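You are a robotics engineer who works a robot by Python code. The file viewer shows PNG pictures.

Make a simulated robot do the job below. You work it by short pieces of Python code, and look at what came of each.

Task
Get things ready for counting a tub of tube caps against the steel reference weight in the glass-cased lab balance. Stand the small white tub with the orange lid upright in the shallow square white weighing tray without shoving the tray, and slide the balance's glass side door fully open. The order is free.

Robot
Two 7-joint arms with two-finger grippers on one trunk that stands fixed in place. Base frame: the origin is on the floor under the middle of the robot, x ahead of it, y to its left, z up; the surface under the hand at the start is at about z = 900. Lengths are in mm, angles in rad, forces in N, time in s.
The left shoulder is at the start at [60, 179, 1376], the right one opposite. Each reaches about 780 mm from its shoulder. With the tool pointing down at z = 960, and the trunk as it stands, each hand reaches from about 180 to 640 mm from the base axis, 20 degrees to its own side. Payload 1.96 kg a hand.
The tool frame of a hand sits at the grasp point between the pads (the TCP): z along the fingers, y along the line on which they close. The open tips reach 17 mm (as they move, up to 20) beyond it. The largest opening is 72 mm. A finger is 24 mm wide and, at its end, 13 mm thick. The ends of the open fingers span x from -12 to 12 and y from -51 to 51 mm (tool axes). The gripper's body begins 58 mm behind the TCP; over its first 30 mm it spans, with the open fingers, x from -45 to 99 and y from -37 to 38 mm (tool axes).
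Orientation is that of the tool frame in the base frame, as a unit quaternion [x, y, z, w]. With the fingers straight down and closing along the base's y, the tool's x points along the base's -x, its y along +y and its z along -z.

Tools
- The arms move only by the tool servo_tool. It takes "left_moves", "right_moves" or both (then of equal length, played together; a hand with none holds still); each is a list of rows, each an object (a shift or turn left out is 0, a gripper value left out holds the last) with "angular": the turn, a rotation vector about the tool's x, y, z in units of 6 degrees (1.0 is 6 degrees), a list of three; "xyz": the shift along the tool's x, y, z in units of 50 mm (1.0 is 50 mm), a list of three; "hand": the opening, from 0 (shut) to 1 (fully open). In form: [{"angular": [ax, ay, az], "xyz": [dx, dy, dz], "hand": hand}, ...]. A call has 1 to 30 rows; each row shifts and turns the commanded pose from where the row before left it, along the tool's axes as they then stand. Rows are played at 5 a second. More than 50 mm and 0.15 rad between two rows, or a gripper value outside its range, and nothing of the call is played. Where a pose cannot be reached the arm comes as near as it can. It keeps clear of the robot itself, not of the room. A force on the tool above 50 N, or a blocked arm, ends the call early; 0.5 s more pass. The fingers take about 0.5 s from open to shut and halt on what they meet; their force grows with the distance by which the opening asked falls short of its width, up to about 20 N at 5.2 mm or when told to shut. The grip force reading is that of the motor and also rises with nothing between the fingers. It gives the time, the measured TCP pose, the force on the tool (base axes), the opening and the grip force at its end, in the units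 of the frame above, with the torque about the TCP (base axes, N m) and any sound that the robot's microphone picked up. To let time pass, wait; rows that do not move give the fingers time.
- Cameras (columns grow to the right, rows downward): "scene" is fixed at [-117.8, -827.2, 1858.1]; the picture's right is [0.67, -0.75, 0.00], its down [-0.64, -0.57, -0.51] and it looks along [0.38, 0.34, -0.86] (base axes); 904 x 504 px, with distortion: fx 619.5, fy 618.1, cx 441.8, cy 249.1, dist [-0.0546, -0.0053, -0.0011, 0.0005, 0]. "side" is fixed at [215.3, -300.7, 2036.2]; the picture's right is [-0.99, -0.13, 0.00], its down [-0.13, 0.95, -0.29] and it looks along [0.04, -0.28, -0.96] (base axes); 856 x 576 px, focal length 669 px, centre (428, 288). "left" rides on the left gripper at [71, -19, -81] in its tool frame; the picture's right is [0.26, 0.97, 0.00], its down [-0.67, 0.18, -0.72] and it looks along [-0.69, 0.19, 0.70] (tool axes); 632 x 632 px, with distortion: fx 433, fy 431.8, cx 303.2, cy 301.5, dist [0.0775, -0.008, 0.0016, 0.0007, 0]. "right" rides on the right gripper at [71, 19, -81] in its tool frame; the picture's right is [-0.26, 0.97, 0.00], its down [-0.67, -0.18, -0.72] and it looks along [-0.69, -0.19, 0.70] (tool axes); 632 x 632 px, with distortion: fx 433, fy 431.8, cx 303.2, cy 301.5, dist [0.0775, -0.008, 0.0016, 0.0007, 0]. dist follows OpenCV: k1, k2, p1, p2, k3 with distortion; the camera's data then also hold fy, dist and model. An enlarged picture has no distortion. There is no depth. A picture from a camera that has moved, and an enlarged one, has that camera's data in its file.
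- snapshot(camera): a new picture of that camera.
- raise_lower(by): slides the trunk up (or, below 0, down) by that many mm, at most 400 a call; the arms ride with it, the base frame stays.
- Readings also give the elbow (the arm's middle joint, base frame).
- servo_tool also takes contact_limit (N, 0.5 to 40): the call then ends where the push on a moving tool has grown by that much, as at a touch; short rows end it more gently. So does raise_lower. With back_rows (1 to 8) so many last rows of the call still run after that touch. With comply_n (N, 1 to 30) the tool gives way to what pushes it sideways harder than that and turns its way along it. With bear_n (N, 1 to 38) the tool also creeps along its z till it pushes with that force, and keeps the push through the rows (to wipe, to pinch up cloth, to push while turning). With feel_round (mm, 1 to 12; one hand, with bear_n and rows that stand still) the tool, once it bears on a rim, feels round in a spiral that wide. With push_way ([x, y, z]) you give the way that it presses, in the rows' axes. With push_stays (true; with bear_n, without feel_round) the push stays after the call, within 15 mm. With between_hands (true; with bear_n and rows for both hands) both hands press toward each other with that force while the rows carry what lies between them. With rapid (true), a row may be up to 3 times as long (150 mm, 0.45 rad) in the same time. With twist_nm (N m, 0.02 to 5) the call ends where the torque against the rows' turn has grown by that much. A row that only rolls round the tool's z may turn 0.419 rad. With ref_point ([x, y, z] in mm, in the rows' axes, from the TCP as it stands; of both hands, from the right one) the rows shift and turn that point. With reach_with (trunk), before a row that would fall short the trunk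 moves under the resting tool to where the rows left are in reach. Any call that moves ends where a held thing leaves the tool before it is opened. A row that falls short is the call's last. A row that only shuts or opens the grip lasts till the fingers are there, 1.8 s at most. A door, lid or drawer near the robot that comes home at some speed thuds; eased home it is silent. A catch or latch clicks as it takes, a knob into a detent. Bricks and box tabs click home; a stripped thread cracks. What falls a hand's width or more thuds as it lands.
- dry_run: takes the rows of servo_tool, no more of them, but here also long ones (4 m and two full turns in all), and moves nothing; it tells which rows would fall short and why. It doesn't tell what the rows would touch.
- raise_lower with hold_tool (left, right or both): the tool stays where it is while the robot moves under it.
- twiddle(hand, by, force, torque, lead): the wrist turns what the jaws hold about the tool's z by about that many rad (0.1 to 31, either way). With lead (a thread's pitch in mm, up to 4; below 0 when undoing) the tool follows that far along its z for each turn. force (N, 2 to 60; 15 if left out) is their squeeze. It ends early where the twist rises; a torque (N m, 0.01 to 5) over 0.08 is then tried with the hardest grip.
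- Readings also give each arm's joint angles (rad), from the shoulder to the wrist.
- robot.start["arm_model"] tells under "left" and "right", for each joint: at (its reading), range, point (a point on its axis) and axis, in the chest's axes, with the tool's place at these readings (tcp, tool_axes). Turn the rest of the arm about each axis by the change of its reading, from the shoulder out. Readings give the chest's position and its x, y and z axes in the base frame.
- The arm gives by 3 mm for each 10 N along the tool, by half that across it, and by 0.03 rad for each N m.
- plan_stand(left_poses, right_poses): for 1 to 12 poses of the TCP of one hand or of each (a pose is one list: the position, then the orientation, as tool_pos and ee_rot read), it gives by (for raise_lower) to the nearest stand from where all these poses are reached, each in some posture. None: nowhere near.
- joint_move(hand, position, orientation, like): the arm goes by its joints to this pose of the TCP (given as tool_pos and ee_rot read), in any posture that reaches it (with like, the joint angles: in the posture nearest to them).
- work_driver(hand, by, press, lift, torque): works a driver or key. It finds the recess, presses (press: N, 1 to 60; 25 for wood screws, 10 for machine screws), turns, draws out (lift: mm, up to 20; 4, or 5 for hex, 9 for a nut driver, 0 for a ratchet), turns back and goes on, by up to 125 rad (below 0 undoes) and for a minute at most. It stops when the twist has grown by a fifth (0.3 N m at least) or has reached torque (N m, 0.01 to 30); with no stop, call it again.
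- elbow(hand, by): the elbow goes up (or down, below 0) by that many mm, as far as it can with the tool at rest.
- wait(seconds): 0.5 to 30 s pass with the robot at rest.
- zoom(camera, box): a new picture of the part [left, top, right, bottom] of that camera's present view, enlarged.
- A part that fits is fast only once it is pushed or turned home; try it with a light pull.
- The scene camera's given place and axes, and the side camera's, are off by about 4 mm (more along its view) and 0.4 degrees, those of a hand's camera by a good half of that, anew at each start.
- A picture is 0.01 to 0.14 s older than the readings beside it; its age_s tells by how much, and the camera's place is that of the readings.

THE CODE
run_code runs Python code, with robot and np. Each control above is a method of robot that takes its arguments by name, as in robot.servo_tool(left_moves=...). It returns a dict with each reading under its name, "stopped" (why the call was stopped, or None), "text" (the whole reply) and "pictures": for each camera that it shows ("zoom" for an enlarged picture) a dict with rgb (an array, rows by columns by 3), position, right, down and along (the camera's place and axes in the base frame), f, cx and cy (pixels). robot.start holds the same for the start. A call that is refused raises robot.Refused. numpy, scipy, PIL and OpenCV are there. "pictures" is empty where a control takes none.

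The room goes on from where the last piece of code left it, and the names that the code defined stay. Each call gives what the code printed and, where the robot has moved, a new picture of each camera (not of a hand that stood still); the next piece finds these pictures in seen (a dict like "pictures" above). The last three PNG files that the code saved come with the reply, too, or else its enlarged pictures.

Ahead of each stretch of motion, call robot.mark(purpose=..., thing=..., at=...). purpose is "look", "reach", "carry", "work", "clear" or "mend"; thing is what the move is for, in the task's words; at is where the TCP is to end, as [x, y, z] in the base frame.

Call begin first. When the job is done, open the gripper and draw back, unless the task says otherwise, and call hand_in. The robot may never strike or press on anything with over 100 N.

Request:
begin()

```text
The code runs in /workdir/runs/start0.
clock: 0.0
left_tool_pos: [401.3, -42.0, 1317.1]
left_ee_rot: [0.0, 1.0, 0.001, -0.001]
left_ft_force: [-0.1, 0.3, 0.0]
left_torque: [-0.04, -0.01, -0.01]
left_opening: 72.0
left_grip_force: 0.0
left_joint angles: [0.463, 0.906, 1.499, 1.768, 2.218, -1.393, -1.92]
left_elbow: [265.2, 245.9, 1539.0]
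right_tool_pos: [68.9, -527.8, 1297.4]
right_ee_rot: [0.001, 1.0, 0.0, -0.002]
right_ft_force: [0.3, 0.6, 0.9]
right_torque: [0.0, -0.02, -0.01]
right_opening: 71.9
right_grip_force: 0.0
right_joint angles: [0.316, 0.658, -1.501, 2.046, -2.414, -1.159, 1.002]
right_elbow: [207.8, -262.3, 1587.1]
trunk travel left (down, up): [-921.0, 69.0]
chest position: [1.2, -2.9, 1374.8]
chest axes: [[1.0, 0.0, -0.0012], [0.0, 1.0, 0.0012], [0.0012, -0.0012, 1.0]]
at 0 s; pictures: scene, right, left, side
```

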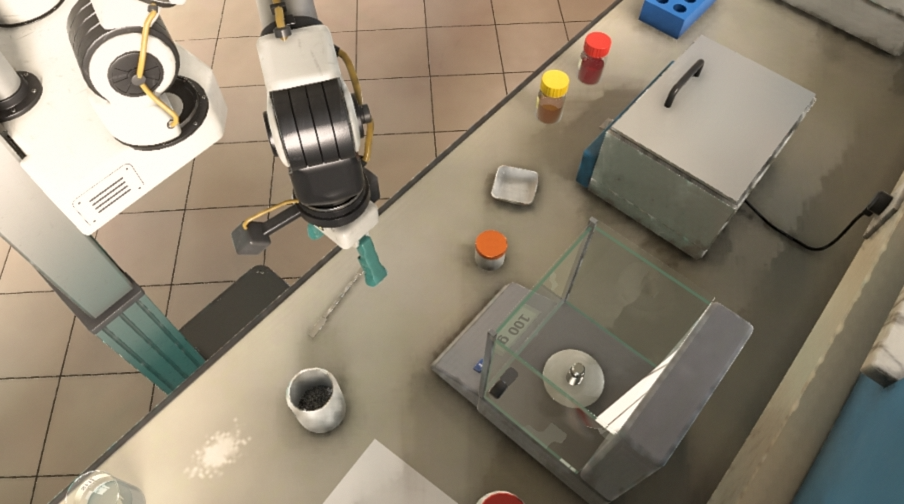

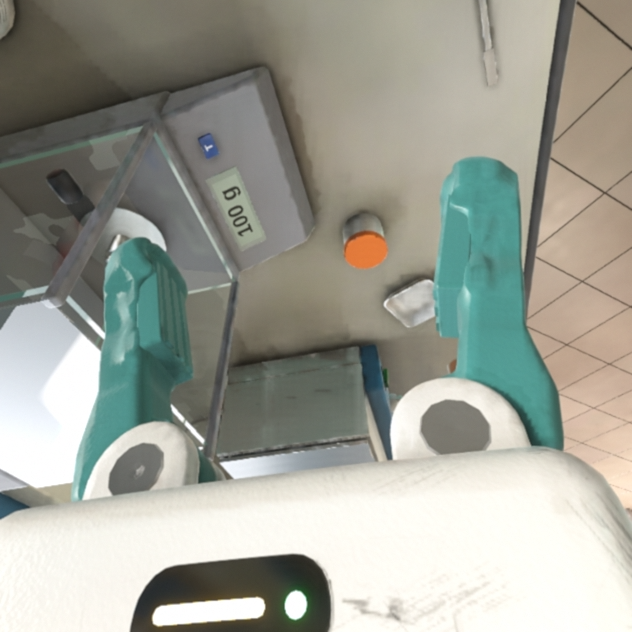

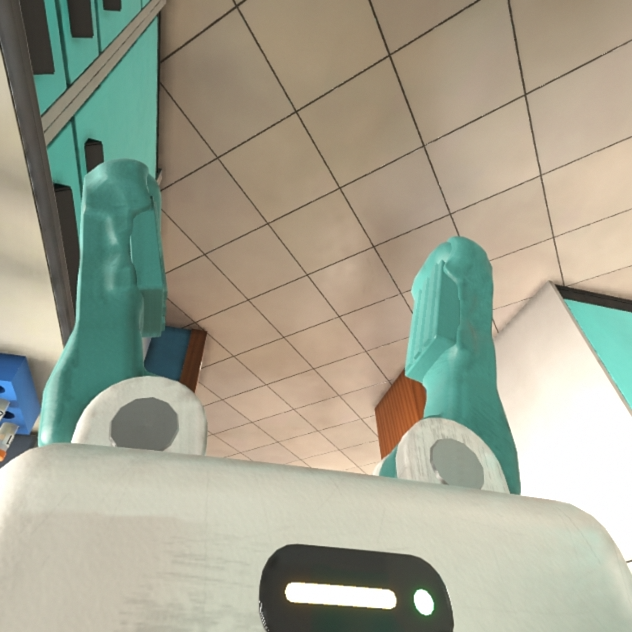

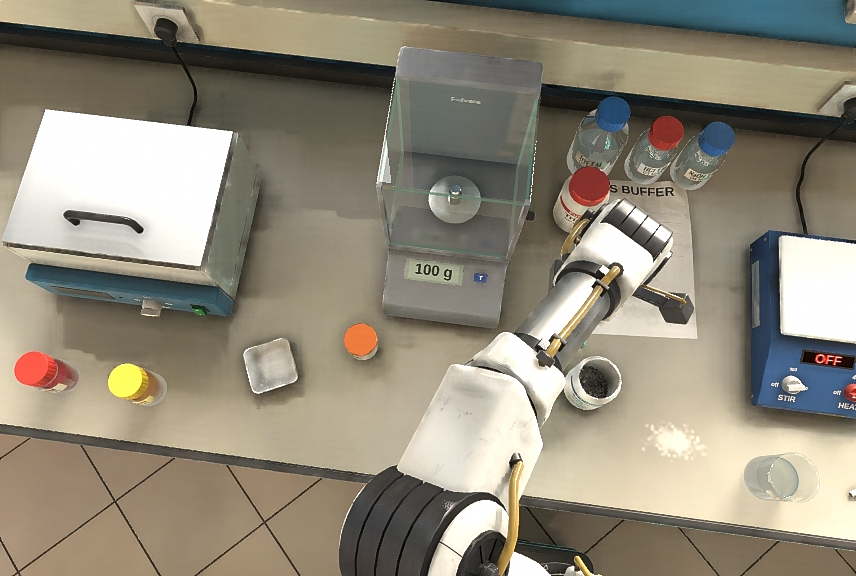

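```python
from PIL import Image
import json
print(robot.start.keys())
for k,p in robot.start['pictures'].items():
    print(k,{a:(b if a!='rgb' else b.shape) for a,b in p.items()})
print(json.dumps(robot.start['arm_model'],default=lambda o: o.tolist()))
z1=robot.zoom(camera='scene',box=[420,200,780,504])
z2=robot.zoom(camera='side',box=[340,30,660,350])
z3=robot.zoom(camera='right',box=[0,50,330,380])
```

```text
dict_keys(['stopped', 'text', 'clock', 'left_tool_pos', 'left_ee_rot', 'left_ft_force', 'left_torque', 'left_opening', 'left_grip_force', 'left_joint angles', 'left_elbow', 'right_tool_pos', 'right_ee_rot', 'right_ft_force', 'right_torque', 'right_opening', 'right_grip_force', 'right_joint angles', 'right_elbow', 'trunk travel left (down, up)', 'chest position', 'chest axes', 'pictures', 'arm_model'])
scene {'position': array([-117.8, -827.2, 1858.1]), 'right': array([ 0.6653, -0.7465,  0.    ]), 'down': array([-0.6408, -0.5711, -0.513 ]), 'along': array([ 0.383 ,  0.3414, -0.8584]), 'f': 619.5, 'cx': 441.8, 'cy': 249.1, 'fy': 618.1, 'dist': array([-0.0546, -0.0053, -0.0011,  0.0005,  0.    ]), 'model': 'radial', 'age_s': 0.033, 'rgb': (504, 904, 3)}
right {'position': array([  -2.3, -508.1, 1379.7]), 'right': array([0.2615, 0.9653, 0.0016]), 'down': array([ 0.6756, -0.1842,  0.7139]), 'along': array([ 0.6893, -0.1857, -0.7003]), 'f': 433.0, 'cx': 303.2, 'cy': 301.5, 'fy': 431.8, 'dist': array([ 0.0775, -0.008 ,  0.0016,  0.0007,  0.    ]), 'model': 'radial', 'age_s': 0.034, 'rgb': (632, 632, 3)}
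left {'position': array([ 329.8,  -63. , 1397.5]), 'right': array([-0.2624,  0.9649,  0.0025]), 'down': array([0.6756, 0.1819, 0.7145]), 'along': array([ 0.6889,  0.1892, -0.6996]), 'f': 433.0, 'cx': 303.2, 'cy': 301.5, 'fy': 431.8, 'dist': array([ 0.0775, -0.008 ,  0.0016,  0.0007,  0.    ]), 'model': 'radial', 'age_s': 0.048, 'rgb': (632, 632, 3)}
side {'position': array([ 215.3, -300.7, 2036.2]), 'right': array([-0.9912, -0.1321,  0.    ]), 'down': array([-0.1266,  0.9498, -0.286 ]), 'along': array([ 0.0378, -0.2835, -0.9582]), 'f': 669.2, 'cx': 428.0, 'cy': 288.0, 'age_s': 0.027, 'rgb': (576, 856, 3)}
{"left": {"at": [0.46251, 0.90652, 1.49906, 1.76889, 2.21779, -1.39295, -1.91934], "range": [[-2.25147, 2.25147], [-0.31416, 2.70526], [-2.56563, 2.56563], [0.03491, 2.56563], [-2.86234, 2.86234], [-2.00713, 0.95993], [-3.00197, 3.00197]], "point": [[58.4, 180.1, -99.8], [58.3, 180.3, 0.2], [115.3, 208.8, 50.2], [265.1, 245.1, 164.9], [325.9, 158.4, 167.9], [397.6, -38.6, 130.6], [397.7, -38.7, 60.6]], "axis": [[-0.0012, 0.0012, 1.0], [-0.4461, 0.895, -0.0017], [-0.7039, -0.352, -0.6169], [0.5193, 0.3375, -0.7851], [-0.3366, 0.9252, 0.175], [-0.9398, -0.3418, -0.0007], [-0.0013, 0.0015, 1.0]], "slides": [false, false, false, false, false, false, false], "tcp": [397.8, -38.8, -57.4], "tool_axes": [[-1.0, -0.0002, -0.0013], [-0.0002, 1.0, -0.0015], [0.0013, -0.0015, -1.0]]}, "right": {"at": [0.31521, 0.65816, -1.50098, 2.04535, -2.41344, -1.1596, 1.00164], "range": [[-2.25147, 2.25147], [-0.31416, 2.70526], [-2.56563, 2.56563], [0.03491, 2.56563], [-2.86234, 2.86234], [-2.00713, 0.95993], [-3.00197, 3.00197]], "point": [[58.4, -177.0, -99.3], [58.3, -176.8, 0.7], [105.3, -192.1, 64.8], [206.1, -261.1, 213.0], [170.5, -359.6, 196.7], [65.4, -524.1, 111.8], [65.5, -524.2, 41.8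]], "axis": [[0.0012, -0.0012, -1.0], [0.3101, 0.9507, -0.0008], [0.5805, -0.1887, 0.7921], [0.7727, -0.1791, -0.609], [-0.4937, -0.7726, -0.3992], [-0.8423, 0.539, -0.0016], [0.0011, -0.0013, -1.0]], "slides": [false, false, false, false, false, false, false], "tcp": [65.6, -524.3, -76.2], "tool_axes": [[-1.0, 0.0001, -0.0011], [0.0001, 1.0, -0.0013], [0.0011, -0.0013, -1.0]]}}
at 0 s; pictures: 002_zoom.png, 003_zoom.png, 004_zoom.png
```

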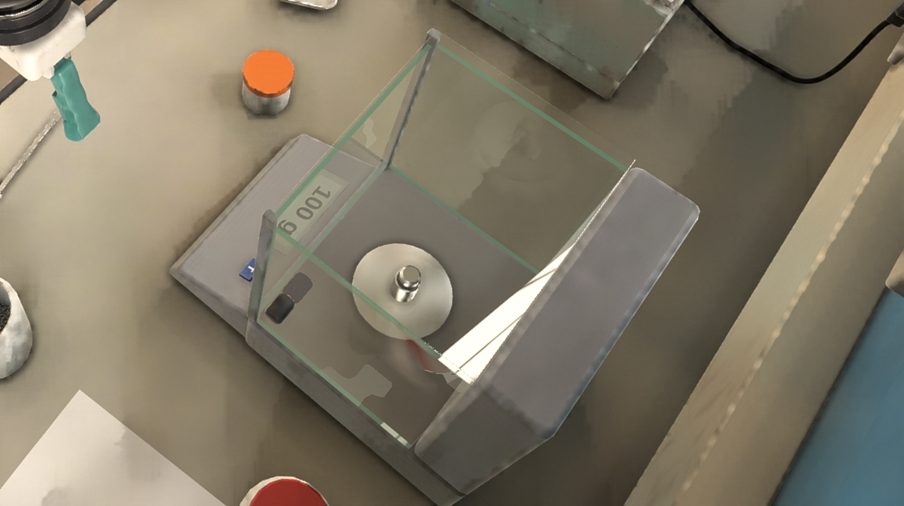

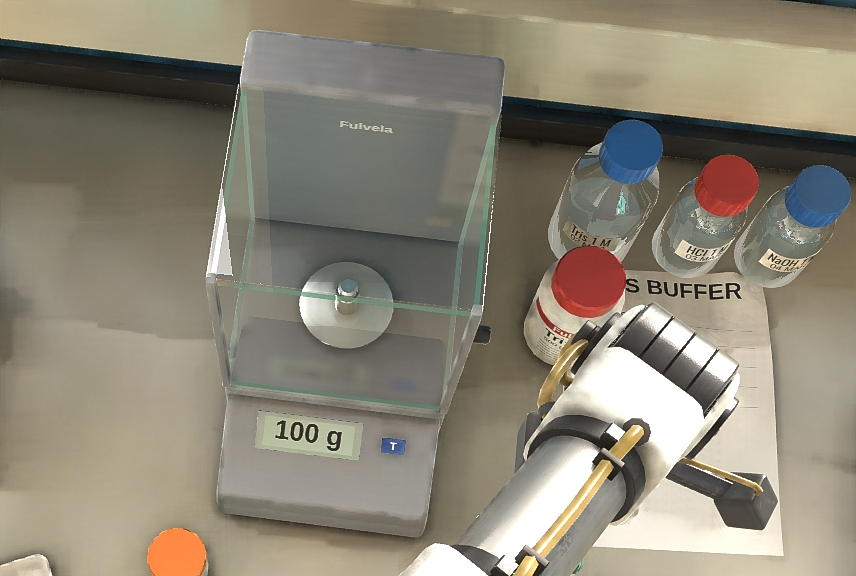

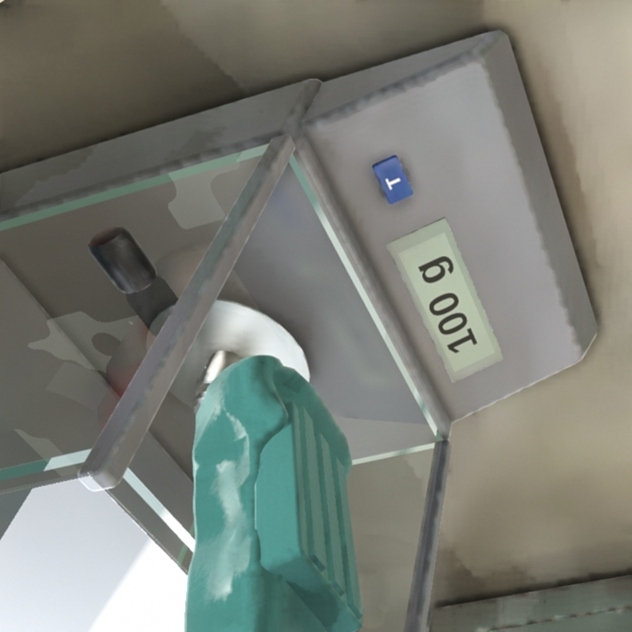

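```python
import cv2
from scipy.spatial.transform import Rotation as Rot
def Kd(p):
    K=np.array([[p['f'],0,p['cx']],[0,p.get('fy',p['f']),p['cy']],[0,0,1.]])
    d=np.array(p.get('dist',np.zeros(5)),float)
    return K,d
def ray(p,uv):
    K,d=Kd(p)
    n=cv2.undistortPoints(np.array([[uv]],float),K,d)[0,0]
    v=n[0]*p['right']+n[1]*p['down']+p['along']
    return np.array(p['position'],float),v/np.linalg.norm(v)
def onz(p,uv,z):
    o,v=ray(p,uv); return o+v*(z-o[2])/v[2]
def proj(p,X):
    K,d=Kd(p)
    X=np.atleast_2d(np.array(X,float))-p['position']
    C=np.stack([X@p['right'],X@p['down'],X@p['along']],1)
    return cv2.projectPoints(C,np.zeros(3),np.zeros(3),K,d)[0][:,0]
def tri(*obs):
    A=np.zeros((3,3));b=np.zeros(3);R=[]
    for p,uv in obs:
        o,v=ray(p,uv);M=np.eye(3)-np.outer(v,v);A+=M;b+=M@o;R.append((M,o))
    X=np.linalg.solve(A,b)
    return X.round(1),[round(float(np.linalg.norm(M@(X-o))),1) for M,o in R]
S=robot.start['pictures']
Z1,Z2,Z3=[z['pictures']['zoom'] for z in (z1,z2,z3)]
for z in (Z1,Z2,Z3): print({a:(b if a!='rgb' else b.shape) for a,b in z.items()})
A=robot.zoom(camera='scene',box=[455,335,575,425])['pictures']['zoom']
B=robot.zoom(camera='side',box=[470,165,590,275])['pictures']['zoom']
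C=robot.zoom(camera='right',box=[20,140,130,250])['pictures']['zoom']
```

```text
{'position': array([-117.8, -827.2, 1858.1]), 'right': array([ 0.6653, -0.7465,  0.    ]), 'down': array([-0.6408, -0.5711, -0.513 ]), 'along': array([ 0.383 ,  0.3414, -0.8584]), 'f': 1001.7, 'cx': 188.4, 'cy': 80.4, 'age_s': 0.033, 'rgb': (506, 904, 3)}
{'position': array([ 215.3, -300.7, 2036.2]), 'right': array([-0.9912, -0.1321,  0.    ]), 'down': array([-0.1266,  0.9498, -0.286 ]), 'along': array([ 0.0378, -0.2835, -0.9582]), 'f': 1204.6, 'cx': 298.4, 'cy': 464.4, 'age_s': 0.027, 'rgb': (576, 856, 3)}
{'position': array([  -2.3, -508.1, 1379.7]), 'right': array([0.2615, 0.9653, 0.0016]), 'down': array([ 0.6756, -0.1842,  0.7139]), 'along': array([ 0.6893, -0.1857, -0.7003]), 'f': 841.7, 'cx': 574.8, 'cy': 479.6, 'age_s': 0.034, 'rgb': (632, 632, 3)}
at 0 s; pictures: 005_zoom.png, 006_zoom.png, 007_zoom.png
```

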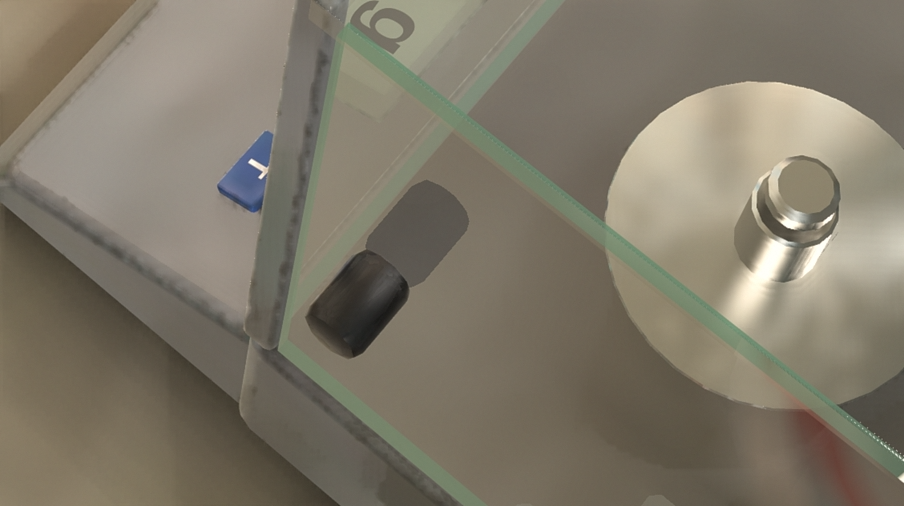

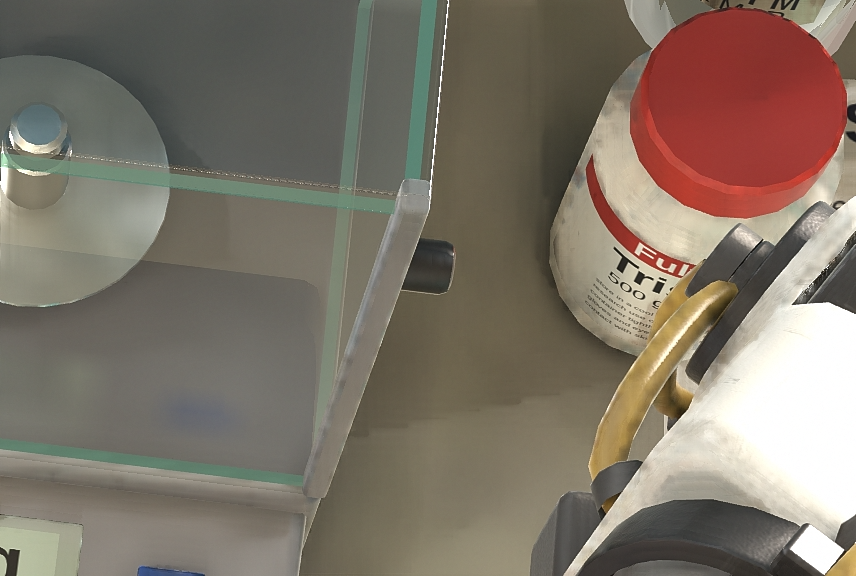

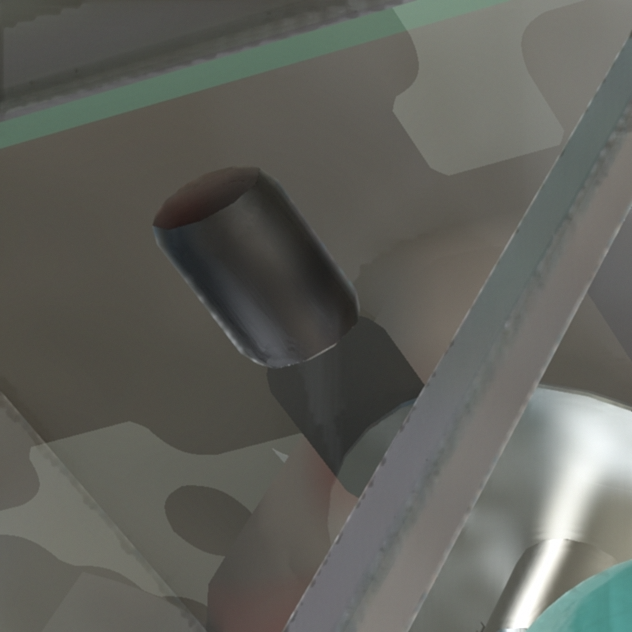

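```python
print('knob outer end',tri((A,(332,331)),(B,(451,267)),(C,(207,198))))
print('knob base',tri((A,(385,270)),(C,(308,340))))
print('post top near (-x, front)',tri((Z1,(269,213)),(Z2,(477,310)),(Z3,(95,480))))
print('post bottom near',tri((Z1,(252,322)),(Z2,(443,412)),(Z3,(290,137))))
print('post top far',tri((Z1,(433,33)),(Z2,(212,278))))
print('post bottom far',tri((Z1,(386,166)),(Z2,(227,388)),(Z3,(443,433))))
print('back top -x rear',tri((Z1,(552,435)),(Z2,(503,60))))
print('back top +x rear',tri((Z1,(699,210)),(Z2,(250,32))))
print('back top +x front',tri((Z1,(637,168)),(Z2,(241,85))))
print('back top -x front',tri((Z1,(478,385)),(Z2,(501,110))))
print('front -x corner',tri((Z1,(172,271)),(Z2,(425,520)),(Z3,(490,55))))
print('weight top',tri((Z1,(408,275)),(Z2,(348,287))))
print('T',tri((Z2,(393,446)),(Z3,(394,182)),(A,(257,168))))
print('tub lid',tri((S['scene'],(491,243)),(S['side'],(361,339)),(S['right'],(366,251))))
print('red lid', tri((Z1,(287,510)),(Z2,(590,275))))
D=robot.zoom(camera='scene',box=[440,155,580,280])['pictures']['zoom']
E=robot.zoom(camera='side',box=[230,305,395,410])['pictures']['zoom']
F=robot.zoom(camera='right',box=[325,200,460,335])['pictures']['zoom']
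```

```text
knob outer end (array([ 106.7, -715. , 1096.4]), [0.5, 2.2, 2.0])
knob base (array([ 125.1, -715.5, 1099.6]), [0.9, 0.9])
post top near (-x, front) (array([ 129.5, -683.7, 1209.4]), [1.2, 2.9, 2.7])
post bottom near (array([ 129.4, -686. ,  971.5]), [2.7, 1.8, 2.9])
post top far (array([ 331.6, -682.2, 1207.6]), [0.3, 0.3])
post bottom far (array([ 333.5, -684.4,  972.2]), [0.1, 3.3, 3.3])
back top -x rear (array([ 131.7, -908.9, 1199.9]), [2.6, 2.6])
back top +x rear (array([ 336.3, -907. , 1199.7]), [1.0, 1.0])
back top +x front (array([ 336.7, -857.6, 1199.2]), [1.4, 1.4])
back top -x front (array([ 127.9, -858.3, 1203.2]), [0.1, 0.1])
front -x corner (array([ 131.2, -589.2,  927.3]), [5.4, 1.9, 3.7])
weight top (array([ 231.7, -770.1, 1032. ]), [0.9, 0.9])
T (array([ 170.9, -650.9,  957.7]), [1.9, 2.4, 2.3])
tub lid (array([ 355.9, -520.7,  946.5]), [1.6, 1.1, 1.0])
red lid (array([  15.1, -809.9, 1035.1]), [0.5, 0.5])
at 0 s; pictures: 008_zoom.png, 009_zoom.png, 010_zoom.png
```

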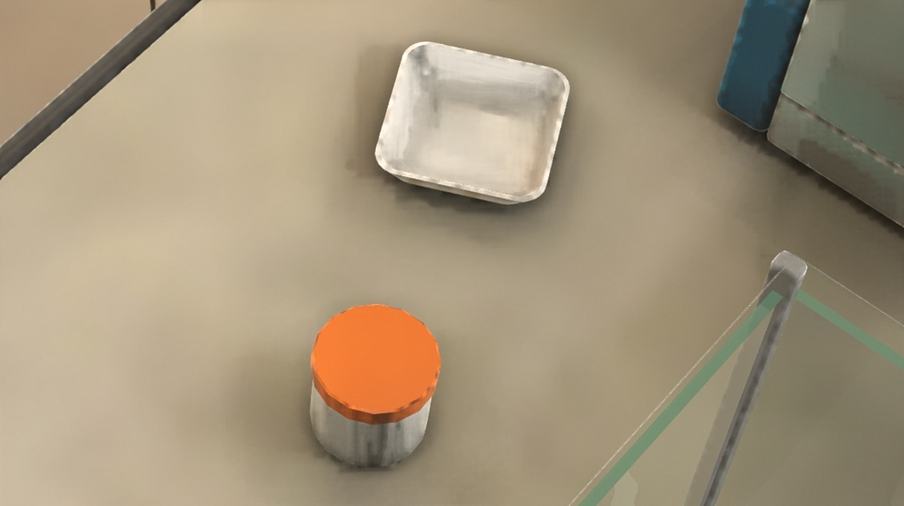

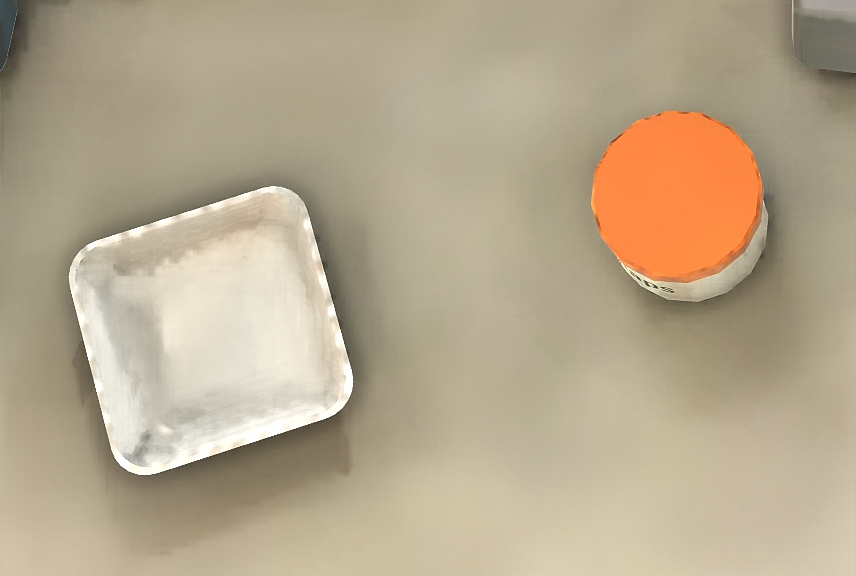

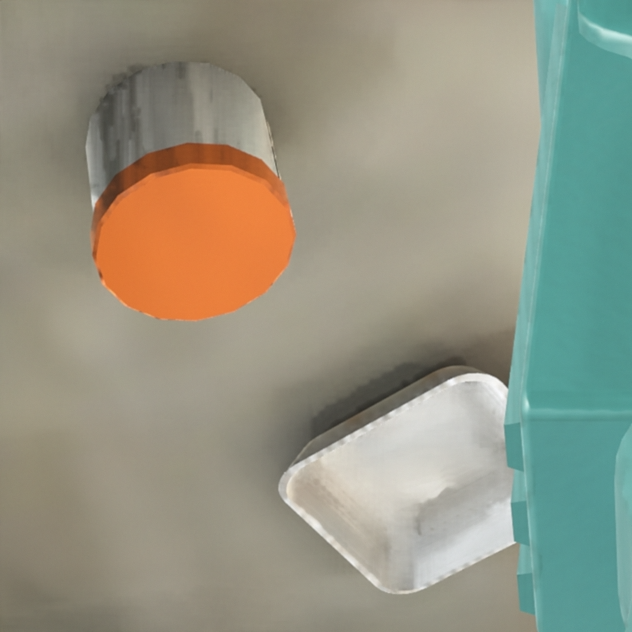

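```python
lid=tri((D,(376,359)),(E,(677,194)),(F,(195,244)))
print('lid',lid)
print(tri((D,(376,359)),(E,(677,194))),tri((D,(376,359)),(F,(195,244))),tri((E,(677,194)),(F,(195,244))))
for p,a,b in ((D,(311,359),(441,359)),(E,(591,194),(764,194)),(F,(92,250),(297,237))):
    print(np.linalg.norm(onz(p,a,lid[0][2])-onz(p,b,lid[0][2])))
# tray corners
cD=[(412,46),(565,74),(540,196),(379,166)]
cE=[(125,469),(76,252),(297,192),(348,405)]
for z in (905,915,925):
    print(z,[onz(D,c,z).round(1)[:2] for c in cD],[onz(E,c,z).round(1)[:2] for c in cE])
cF=[None,(395,592),(280,488),(480,374)]
T=[]
for a,b,c in zip(cD,cE,cF):
    t=tri((D,a),(E,b)) ; print(t, tri((D,a),(E,b),(F,c)) if c else None); T.append(t[0])
print(np.mean(T,0))
# tub bottom
for z in (895,900,905):
    print(z,onz(D,(368,466),z),onz(E,(700,301),z),onz(F,(175,62),z))
# bench features
print('spatula end',tri((S['scene'],(312,336)),(S['right'],(493,85))))
print('powder',tri((S['scene'],(217,452)),(S['side'],(674,441))))
print('cup',tri((S['scene'],(312,390)),(S['side'],(597,379))))
```

```text
lid (array([ 356.9, -520.9,  945.8]), [2.2, 1.2, 1.9])
(array([ 357.3, -520.2,  942.1]), [1.1, 1.1]) (array([ 351.7, -522.4,  952.8]), [1.1, 1.1]) (array([ 358. , -521.1,  946.2]), [1.0, 1.0])
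55.61588707033086
55.43240574800673
55.89499606491357
905 [array([ 524.2, -407.7]), array([ 559.8, -473.2]), array([ 495. , -507.8]), array([ 458.4, -441. ])] [array([ 526.2, -414.6]), array([ 557. , -482.7]), array([ 488.4, -512.3]), array([ 458.3, -444.7])]
915 [array([ 517.5, -412.1]), array([ 552.7, -476.9]), array([ 488.5, -511.1]), array([ 452.4, -445. ])] [array([ 523.5, -413.6]), array([ 554. , -481.1]), array([ 486. , -510.4]), array([ 456.2, -443.4])]
925 [array([ 510.7, -416.5]), array([ 545.6, -480.6]), array([ 482.1, -514.5]), array([ 446.3, -449.1])] [array([ 520.7, -412.6]), array([ 551. , -479.5]), array([ 483.6, -508.6]), array([ 454. , -442.2])]
(array([ 521.8, -412.2,  912.4]), [2.8, 2.8]) None
(array([ 551.2, -479.4,  919.4]), [1.7, 1.7]) (array([ 551.1, -480. ,  919.5]), [2.1, 1.5, 1.2])
(array([ 486.7, -511. ,  916.2]), [1.2, 1.2]) (array([ 485.6, -511.6,  920.6]), [1.3, 2.4, 1.9])
(array([ 456.4, -443.5,  909.9]), [1.0, 1.0]) (array([ 455.3, -444.7,  915.8]), [2.9, 1.5, 2.6])
[ 504.025 -461.525  914.475]
895 [ 335.6197002  -536.21469514  895.        ] [ 350.99213598 -495.53062906  895.        ] [ 334.14662991 -518.52512539  895.        ]
900 [ 333.26574059 -537.72536539  900.        ] [ 350.39762083 -494.67700731  900.        ] [ 330.67596115 -518.41758335  900.        ]
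905 [ 330.91178098 -539.23603565  905.        ] [ 349.80310569 -493.82338555  905.        ] [ 327.20529239 -518.31004131  905.        ]
spatula end (array([  -5.4, -536.2, 1319.5]), [49.6, 49.6])
powder (array([-186.3, -428.1,  889.1]), [3.3, 3.3])
cup (array([ -29.8, -498.1,  981.3]), [2.4, 2.4])
at 0 s; pictures: none, as the robot has not moved
```

```python
G=robot.zoom(camera='side',box=[520,70,760,250])['pictures']['zoom']
H=robot.zoom(camera='scene',box=[200,120,460,310])['pictures']['zoom']
I=robot.zoom(camera='scene',box=[520,380,740,504])['pictures']['zoom']
```

```text
at 0 s; pictures: 011_zoom.png, 012_zoom.png, 013_zoom.png
```

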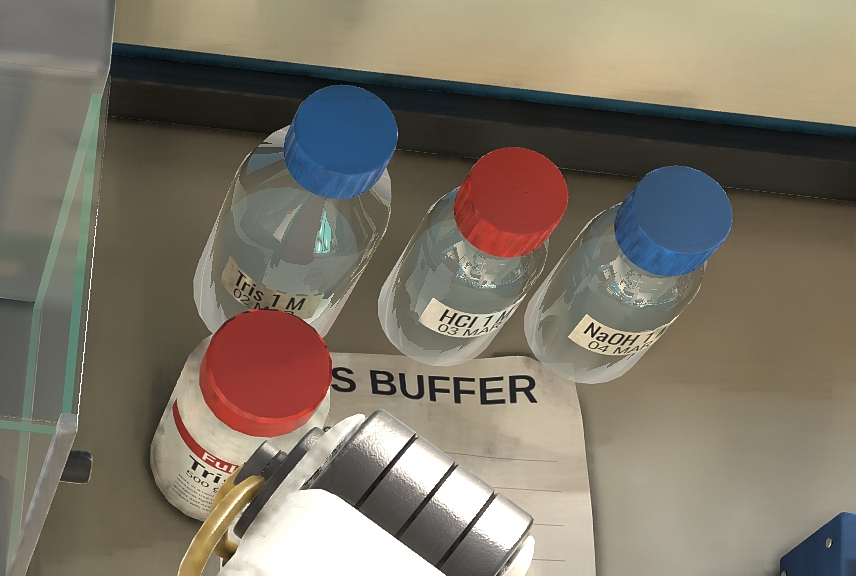

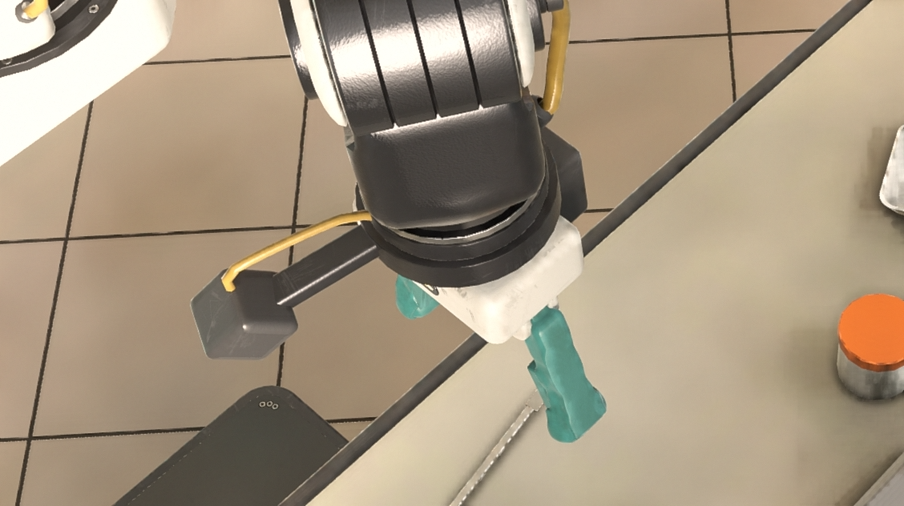

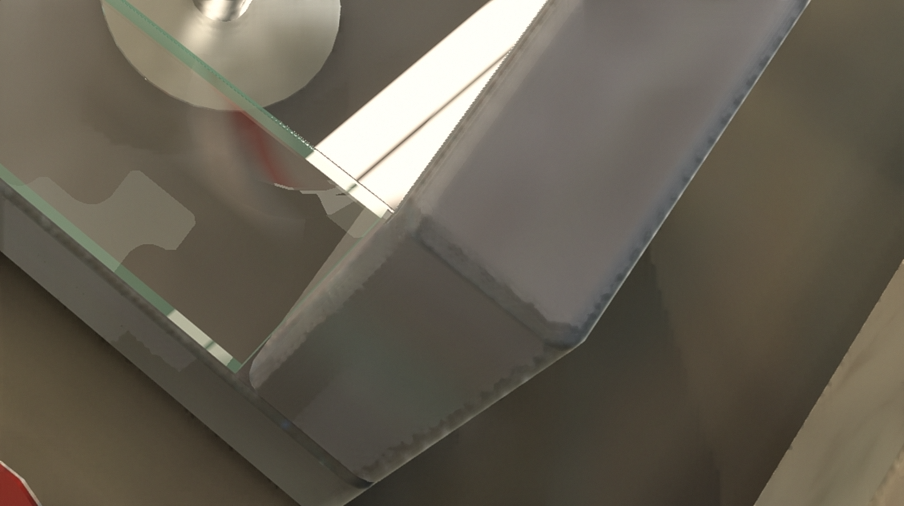

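```python
def height(p,base,top,z0=899):
    b=onz(p,base,z0); best=min(((np.linalg.norm(onz(p,top,z)[:2]-b[:2]),z) for z in range(950,1250)))
    return b.round(0),best,onz(p,top,best[1]).round(0)
print('tris',height(G,(272,285),(345,128)))
print('hcl',height(G,(442,307),(518,188)))
print('naoh',height(G,(588,325),(681,207)))
print('jar',height(G,(222,456),(269,364)))
print('wall',onz(G,(300,140),899),onz(G,(800,197),899))
AM=robot.start['arm_model']['right']
chest0=np.array(robot.start['chest position'])
def fk(q,dz=0):
    pts=[np.array(p,float) for p in AM['point']]; ax=[np.array(a,float) for a in AM['axis']]
    tcp=np.array(AM['tcp'],float); Rm=np.array(AM['tool_axes']).T
    for i in range(7):
        r=Rot.from_rotvec(ax[i]/np.linalg.norm(ax[i])*(q[i]-AM['at'][i])).as_matrix(); c=pts[i].copy()
        for j in range(i+1,7): pts[j]=c+r@(pts[j]-c); ax[j]=r@ax[j]
        tcp=c+r@(tcp-c); Rm=r@Rm
    off=chest0+[0,0,dz]
    return tcp+off,Rm,[p+off for p in pts]
from scipy.optimize import least_squares
lo,hi=np.array(AM['range']).T
def ik(p,Rm,q0,dz=0):
    def f(q):
        t,r,_=fk(q,dz)
        return np.r_[t-p,300*Rot.from_matrix(r@Rm.T).as_rotvec(),1.0*(q-q0)]
    s=least_squares(f,np.clip(q0,lo+.031,hi-.031),bounds=(lo+.03,hi-.03))
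    return s.x,np.linalg.norm(s.fun[:6])
q0=np.array(robot.start['right_joint angles'])
def Rdoor(a,b):
    a,b=np.radians([a,b]); u=np.array([0,-np.sin(b),-np.cos(b)]); ex=np.array([1.,0,0])
    z=np.sin(a)*ex+np.cos(a)*u; x=-np.cos(a)*ex+np.sin(a)*u
    return np.stack([x,np.cross(z,x),z],1)
for dz in (0,-100,-180):
  for a in (30,40):
    for b in (45,60,75):
        q,e=ik(np.array([112,-715,1097.]),Rdoor(a,b),q0,dz)
        q2,e2=ik(np.array([112,-870,1097.]),Rdoor(a,b),q,dz)
        print(dz,a,b,q.round(2),round(e,1),q2.round(2),round(e2,1))
```

```text
tris (array([ -11., -929.,  899.]), (np.float64(2.263032142021008), 1068), array([  -9., -929., 1068.]))
hcl (array([-111., -928.,  899.]), (np.float64(1.7267554258289273), 1033), array([-109., -928., 1033.]))
naoh (array([-196., -927.,  899.]), (np.float64(1.9041901863064987), 1033), array([-194., -928., 1033.]))
jar (array([  11., -816.,  899.]), (np.float64(1.0633670757876312), 1019), array([  12., -817., 1019.]))
wall [  -21.46184568 -1027.44086052   899.        ] [ -318.99894479 -1028.33058306   899.        ]
0 30 45 [ 0.97  1.4  -0.9   1.62 -0.73 -1.18 -0.1 ] 0.0 [ 1.53  1.79 -1.02  0.24 -1.09 -0.8   0.63] 11.3
0 30 60 [ 0.93  1.48 -0.88  1.67 -0.39 -1.29 -0.36] 0.0 [ 1.45  1.81 -1.03  0.41 -0.63 -0.76  0.12] 0.1
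0 30 75 [ 0.97  1.54 -0.79  1.65 -0.14 -1.42 -0.64] 0.0 [ 1.45  1.85 -0.91  0.43 -0.31 -0.8  -0.38] 0.1
0 40 45 [ 1.13  1.38 -0.8   1.51 -0.85 -1.31 -0.15] 0.0 [ 1.59  1.77 -0.76  0.24 -1.21 -0.91  0.5 ] 27.9
0 40 60 [ 1.11  1.45 -0.78  1.56 -0.58 -1.41 -0.42] 0.0 [ 1.59  1.83 -0.79  0.24 -0.89 -0.86  0.12] 17.2
0 40 75 [ 1.13  1.52 -0.73  1.53 -0.38 -1.53 -0.68] 0.0 [ 1.6   1.89 -0.72  0.24 -0.65 -0.88 -0.3 ] 16.8
-100 30 45 [ 0.9   1.13 -1.01  1.76 -0.96 -1.18  0.01] 0.0 [ 1.39  1.54 -1.06  0.55 -1.11 -0.97  0.65] 0.0
-100 30 60 [ 0.84  1.24 -1.03  1.85 -0.59 -1.3  -0.26] 0.0 [ 1.25  1.52 -1.04  0.86 -0.72 -0.95  0.16] 0.0
-100 30 75 [ 0.84  1.32 -0.96  1.87 -0.28 -1.43 -0.5 ] 0.0 [ 1.22  1.55 -0.99  0.94 -0.37 -0.99 -0.26] 0.0
-100 40 45 [ 1.05  1.13 -0.91  1.66 -1.02 -1.33 -0.03] 0.0 [ 1.58  1.62 -0.92  0.24 -1.18 -1.04  0.67] 9.1
-100 40 60 [ 1.01  1.2  -0.92  1.74 -0.73 -1.43 -0.31] 0.0 [ 1.44  1.58 -0.95  0.56 -0.82 -1.04  0.2 ] 0.0
-100 40 75 [ 1.01  1.27 -0.88  1.76 -0.48 -1.55 -0.56] 0.0 [ 1.4   1.6  -0.9   0.68 -0.55 -1.08 -0.21] 0.0
-180 30 45 [ 0.85  0.92 -1.09  1.78 -1.18 -1.15  0.13] 0.0 [ 1.36  1.37 -1.05  0.61 -1.24 -1.05  0.74] 0.0
-180 30 60 [ 0.77  1.03 -1.14  1.9  -0.79 -1.25 -0.16] 0.0 [ 1.2   1.35 -1.08  0.94 -0.86 -1.    0.27] 0.0
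-180 30 75 [ 0.76  1.13 -1.11  1.96 -0.45 -1.39 -0.4 ] 0.0 [ 1.15  1.39 -1.07  1.07 -0.49 -1.02 -0.12] 0.0
-180 40 45 [ 1.    0.94 -0.99  1.7  -1.19 -1.32  0.09] 0.0 [ 1.58  1.49 -0.95  0.24 -1.23 -1.12  0.8 ] 4.7
-180 40 60 [ 0.94  1.   -1.02  1.8  -0.89 -1.39 -0.21] 0.0 [ 1.38  1.39 -0.97  0.72 -0.91 -1.11  0.28] 0.0
-180 40 75 [ 0.93  1.08 -1.    1.85 -0.62 -1.52 -0.46] 0.0 [ 1.32  1.41 -0.95  0.86 -0.63 -1.14 -0.11] 0.0
at 0 s; pictures: none, as the robot has not moved
```

```python
P=S['right']
def pose(r): return np.array(r['right_tool_pos'],float),Rot.from_quat(r['right_ee_rot']).as_matrix()
p0,R0=pose(robot.start)
J=robot.zoom(camera='right',box=[60,130,580,520])['pictures']['zoom']
im=cv2.resize(J['rgb'].copy(),None,fx=2,fy=2)
for s in (-1,1):
    pts=[p0+R0@np.array([x,36*s,z]) for x,z in ((-12,17),(12,17),(12,0),(-12,0),(12,0),(12,-17),(-12,-17))]
    cv2.polylines(im,[(proj(J,pts)*2).astype(np.int32)],True,(255,0,0),1)
Image.fromarray(im).save('pads.png')
def Rdown(yaw):
    return Rot.from_euler('z',yaw,degrees=True).as_matrix()@np.diag([-1.,1,-1])
for dz in (0,-100,-150):
  for yaw in (0,-20,-45,-66,24):
    q,e=ik(np.array([357,-521,942.]),Rdown(yaw),q0,dz)
    q2,e2=ik(np.array([504,-461,942.]),Rdown(yaw),q,dz)
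    print(dz,yaw,q.round(2),round(e,1),q2.round(2),round(e2,1))
```

```text
0 0 [ 0.35  1.6  -0.75  1.24 -1.87 -0.79  1.66] 0.0 [ 0.31  1.84 -0.9   0.54 -2.03 -1.01  2.33] 0.0
0 -20 [ 0.34  1.61 -0.77  1.24 -1.85 -0.8   2.  ] 0.0 [ 0.31  1.84 -0.92  0.54 -2.01 -1.01  2.68] 0.0
0 -45 [ 0.33  1.62 -0.79  1.24 -1.82 -0.82  2.43] 0.0 [ 0.17  1.91 -1.23  0.71 -1.57 -1.09  2.97] 9.7
0 -66 [ 0.32  1.63 -0.8   1.24 -1.8  -0.83  2.8 ] 0.0 [ 0.08  1.74 -0.97  1.09 -1.57 -0.93  2.97] 51.8
0 24 [ 0.37  1.58 -0.72  1.24 -1.91 -0.77  1.25] 0.0 [ 0.32  1.83 -0.87  0.54 -2.07 -1.    1.92] 0.0
-100 0 [ 0.25  1.34 -0.85  1.49 -1.94 -0.9   1.62] 0.0 [ 0.14  1.51 -0.9   0.99 -2.03 -1.06  2.15] 0.0
-100 -20 [ 0.23  1.36 -0.87  1.49 -1.91 -0.91  1.96] 0.0 [ 0.13  1.53 -0.92  0.99 -2.   -1.07  2.5 ] 0.0
-100 -45 [ 0.22  1.37 -0.9   1.49 -1.88 -0.93  2.39] 0.0 [ 0.12  1.54 -0.95  0.99 -1.98 -1.08  2.93] 0.0
-100 -66 [ 0.21  1.39 -0.91  1.49 -1.86 -0.95  2.75] 0.0 [-0.04  1.61 -1.16  1.27 -1.57 -1.14  2.97] 41.8
-100 24 [ 0.27  1.32 -0.81  1.49 -1.98 -0.87  1.21] 0.0 [ 0.15  1.5  -0.86  0.99 -2.07 -1.04  1.74] 0.0
-150 0 [ 0.2   1.23 -0.92  1.57 -1.99 -0.97  1.63] 0.0 [ 0.09  1.4  -0.94  1.09 -2.06 -1.12  2.13] 0.0
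-150 -20 [ 0.18  1.25 -0.95  1.57 -1.96 -0.99  1.97] 0.0 [ 0.08  1.41 -0.97  1.09 -2.03 -1.13  2.47] 0.0
-150 -45 [ 0.16  1.27 -0.98  1.57 -1.93 -1.01  2.39] 0.0 [ 0.07  1.43 -0.99  1.09 -2.   -1.15  2.9 ] 0.0
-150 -66 [ 0.15  1.29 -1.    1.57 -1.91 -1.02  2.75] 0.0 [-0.09  1.57 -1.28  1.33 -1.57 -1.26  2.97] 39.9
-150 24 [ 0.22  1.2  -0.88  1.57 -2.04 -0.94  1.22] 0.0 [ 0.11  1.38 -0.9   1.09 -2.1  -1.1   1.72] 0.0
at 0 s; pictures: pads.png
```

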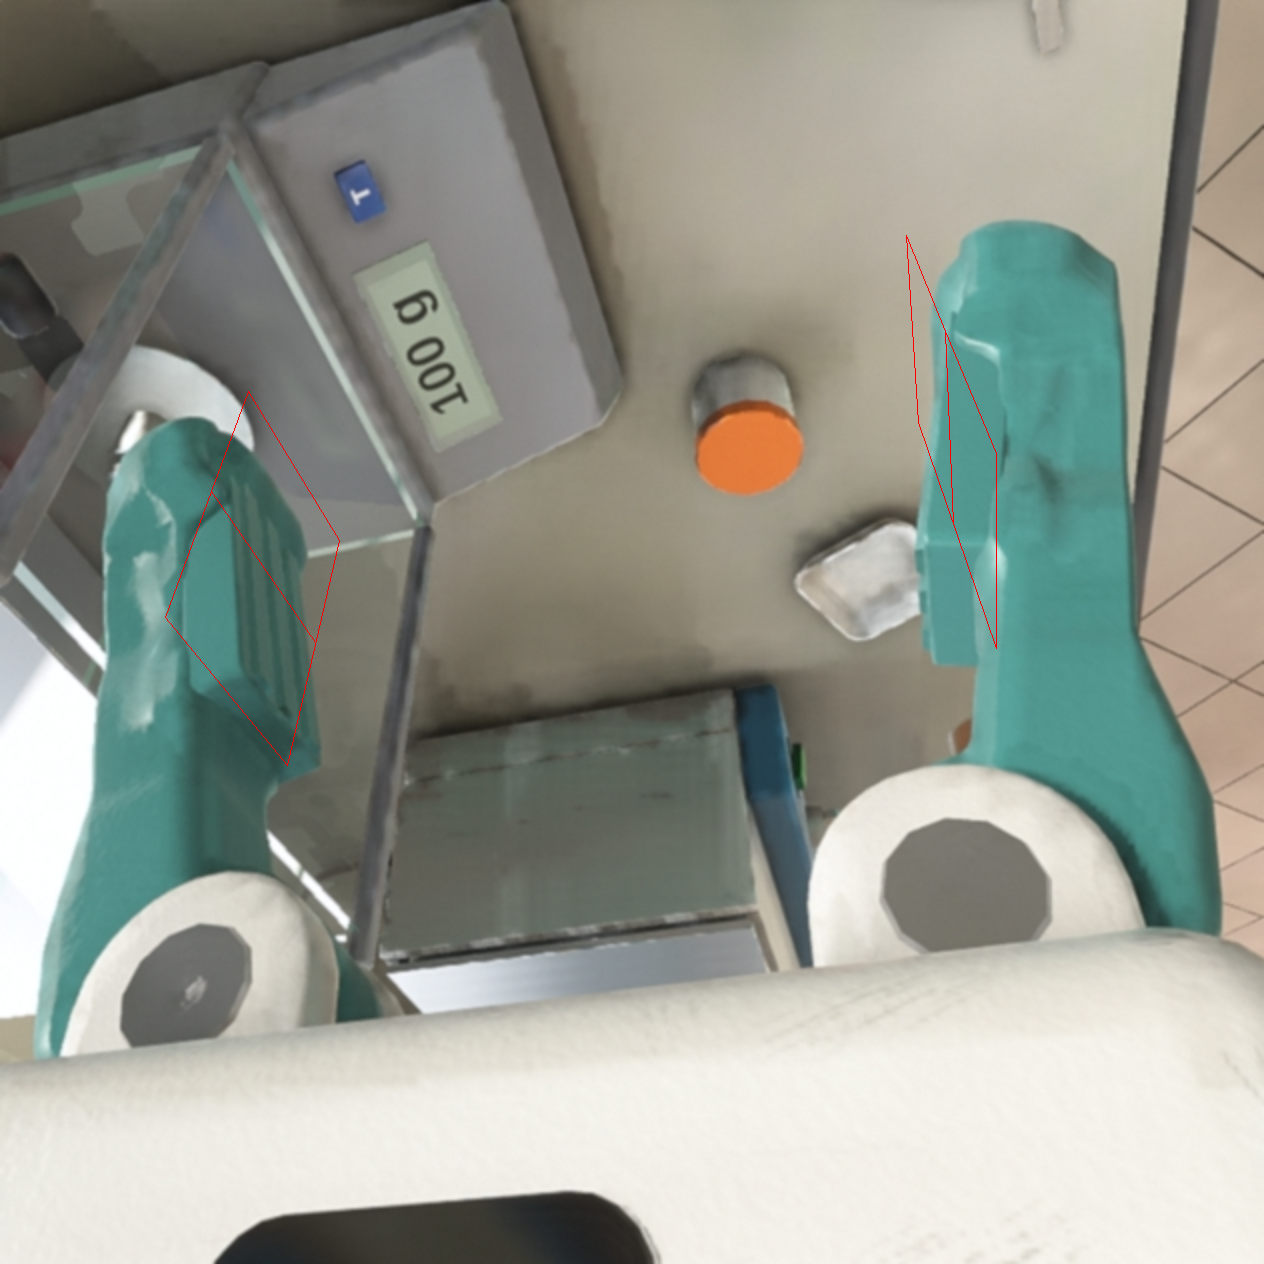

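```python
def sym(uvR,uvL):
    o,v=ray(J,np.array(uvR)/2); o2,v2=ray(J,np.array(uvL)/2)
    o=R0.T@(o-p0);v=R0.T@v;o2=R0.T@(o2-p0)*[1,-1,1];v2=R0.T@v2*[1,-1,1]
    t=np.linalg.lstsq(np.stack([v,-v2],1),o2-o,rcond=None)[0]
    a,b=o+v*t[0],o2+v2*t[1]
    return ((a+b)/2).round(1),np.linalg.norm(a-b).round(1)
for n,a,b in (('pad rear near',(928,543),(240,670)),('pad rear base',(1000,545),(187,685)),('pad front',(950,330),(225,505)),('pivot',(966,886),(187,990)),('pad rear far',(930,662),(318,762)),('tip',(985,226),(195,420)),('tip outer',(1113,265),(112,478)),('neck',(970,755),(205,872))):
    print(n,sym(a,b))
# water bath and vials
print('bath top corner',tri((S['scene'],(607,130)),(S['side'],(200,270))))
print('bath top rear',tri((S['scene'],(737,203)),(S['side'],(236,133))))
print('yellow',tri((S['scene'],(555,80)),(S['side'],(125,381))))
```

```text
pad rear near (array([  8. ,  29.7, -21.2]), np.float64(0.0))
pad rear base (array([  7.6,  34.9, -21.9]), np.float64(0.7))
pad front (array([ 9.3, 36.9,  2.4]), np.float64(1.6))
pivot (array([  9.2,  25.7, -50.7]), np.float64(0.4))
pad rear far (array([ -6.8,  29.2, -21.3]), np.float64(0.1))
tip (array([10.7, 43.5, 16.7]), np.float64(0.9))
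tip outer (array([ 7.8, 53.9, 11.4]), np.float64(1.2))
neck (array([  7.1,  28.4, -40.5]), np.float64(0.3))
bath top corner (array([ 597.8, -566.9, 1069.5]), [3.3, 3.3])
bath top rear (array([ 594.8, -802.8, 1078.5]), [2.5, 2.5])
yellow (array([ 701.3, -394.8,  998. ]), [2.1, 2.1])
at 0 s; pictures: none, as the robot has not moved
```

```python
from scipy.spatial.transform import Slerp
from math import comb
def bez(ctrl,t):
    n=len(ctrl)-1
    return sum(comb(n,i)*t**i*(1-t)**(n-i)*np.array(c,float) for i,c in enumerate(ctrl))
def ease(n): 
    t=np.arange(1,n+1)/n; return 0.25*t+0.75*(0.5-0.5*np.cos(np.pi*t))
def curve(p,R,ctrl,R1,n,h0=None,h1=None,rspan=(0,1),hspan=(0,1)):
    ctrl=[p]+list(ctrl); tt=np.linspace(0,1,300); pts=np.array([bez(ctrl,t) for t in tt])
    s=np.r_[0,np.cumsum(np.linalg.norm(np.diff(pts,axis=0),axis=1))]; s/=s[-1]
    sl=Slerp([0,1],Rot.from_matrix([R,R1])); out=[]
    for u in ease(n):
        fr=float(np.clip((u-rspan[0])/(rspan[1]-rspan[0]),0,1)); fh=float(np.clip((u-hspan[0])/(hspan[1]-hspan[0]),0,1))
        out.append((bez(ctrl,np.interp(u,s,tt)),sl(fr).as_matrix(),None if h0 is None else h0+(h1-h0)*fh))
    return out
def rows(p,R,path):
    out=[]
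    for p1,R1,h in path:
        r={'xyz':(R.T@(p1-p)/50).tolist(),'angular':(Rot.from_matrix(R.T@R1).as_rotvec()/np.radians(6)).tolist()}
        if h is not None: r['hand']=float(h)
        out.append(r); p,R=p1,R1
    return out
def chk(rw): return len(rw),round(max(np.linalg.norm(r['xyz'])*50 for r in rw),1),round(max(np.linalg.norm(r['angular'])*np.radians(6) for r in rw),3)
def PQ(p,R): return [float(x) for x in p]+Rot.from_matrix(R).as_quat().tolist()
Rt=Rdown(20)
print(robot.plan_stand(right_poses=[PQ([357,-521,942],Rt),PQ([504,-461,942],Rt),PQ([102,-712,1099],Rdoor(38,62)),PQ([102,-875,1099],Rdoor(38,62))])['text'])
def camat(p,R):
    c=dict(P); M=R@R0.T
    c['position']=p+M@(P['position']-p0)
    for k in ('right','down','along'): c[k]=M@P[k]
    return c
for pos in ([357,-521,1000],[345,-522,1010],[335,-524,1030]):
    c=camat(np.array(pos,float),Rt)
    print(pos,proj(c,T).round(0).tolist(),proj(c,[[357,-521,946],[330,-521,946]]).round(0).tolist())
```

```text
by: None
[357, -521, 1000] [[441.0, 377.0], [337.0, 404.0], [300.0, 341.0], [422.0, 305.0]] [[301.0, 167.0], [309.0, 82.0]]
[345, -522, 1010] [[434.0, 375.0], [335.0, 401.0], [300.0, 340.0], [415.0, 307.0]] [[301.0, 184.0], [308.0, 110.0]]
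[335, -524, 1030] [[427.0, 361.0], [335.0, 385.0], [302.0, 327.0], [408.0, 295.0]] [[304.0, 180.0], [310.0, 115.0]]
at 0 s; pictures: scene, side
```

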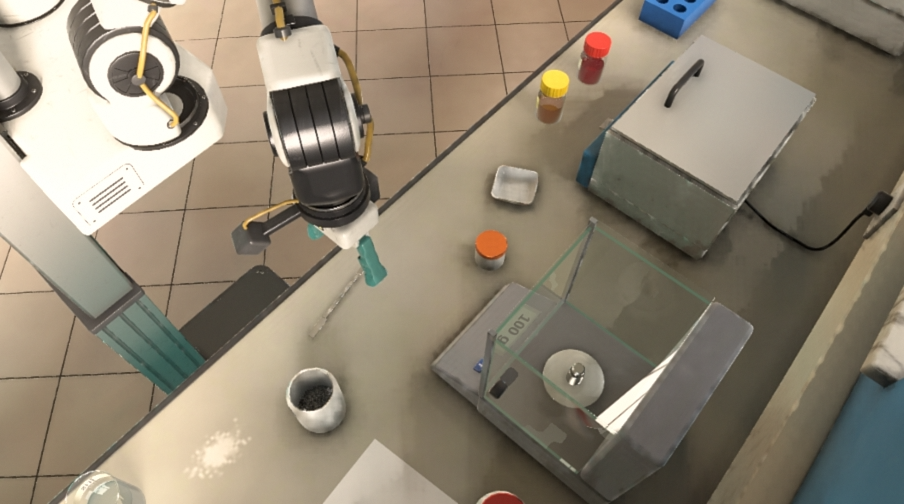

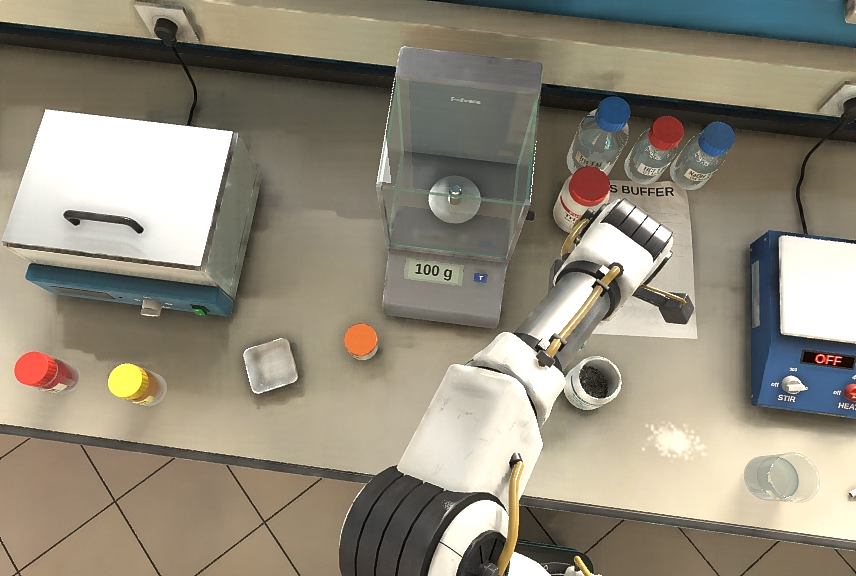

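```python
def ps(*pp): return robot.plan_stand(right_poses=[PQ(p,R) for p,R in pp])['text']
print(ps(([357,-521,942],Rt)),ps(([504,-461,942],Rt)))
for a in (30,35,40):
    for b in (55,65,75):
        print(a,b,[ps(([102,y,1099],Rdoor(a,b))) for y in (-712,-820,-850,-875)])
```

```text
by: -200.0 by: -200.0
30 55 ['by: 0.0', 'by: -200.0', 'by: -200.0', 'by: None']
30 65 ['by: 0.0', 'by: -200.0', 'by: -200.0', 'by: -200.0']
30 75 ['by: 0.0', 'by: -200.0', 'by: -200.0', 'by: -200.0']
35 55 ['by: 0.0', 'by: -200.0', 'by: -200.0', 'by: None']
35 65 ['by: 0.0', 'by: -200.0', 'by: -200.0', 'by: None']
35 75 ['by: 0.0', 'by: -200.0', 'by: -200.0', 'by: -200.0']
40 55 ['by: 0.0', 'by: -200.0', 'by: None', 'by: None']
40 65 ['by: 0.0', 'by: -200.0', 'by: -200.0', 'by: None']
40 75 ['by: 0.0', 'by: -200.0', 'by: -200.0', 'by: None']
at 0 s; pictures: scene, side
```

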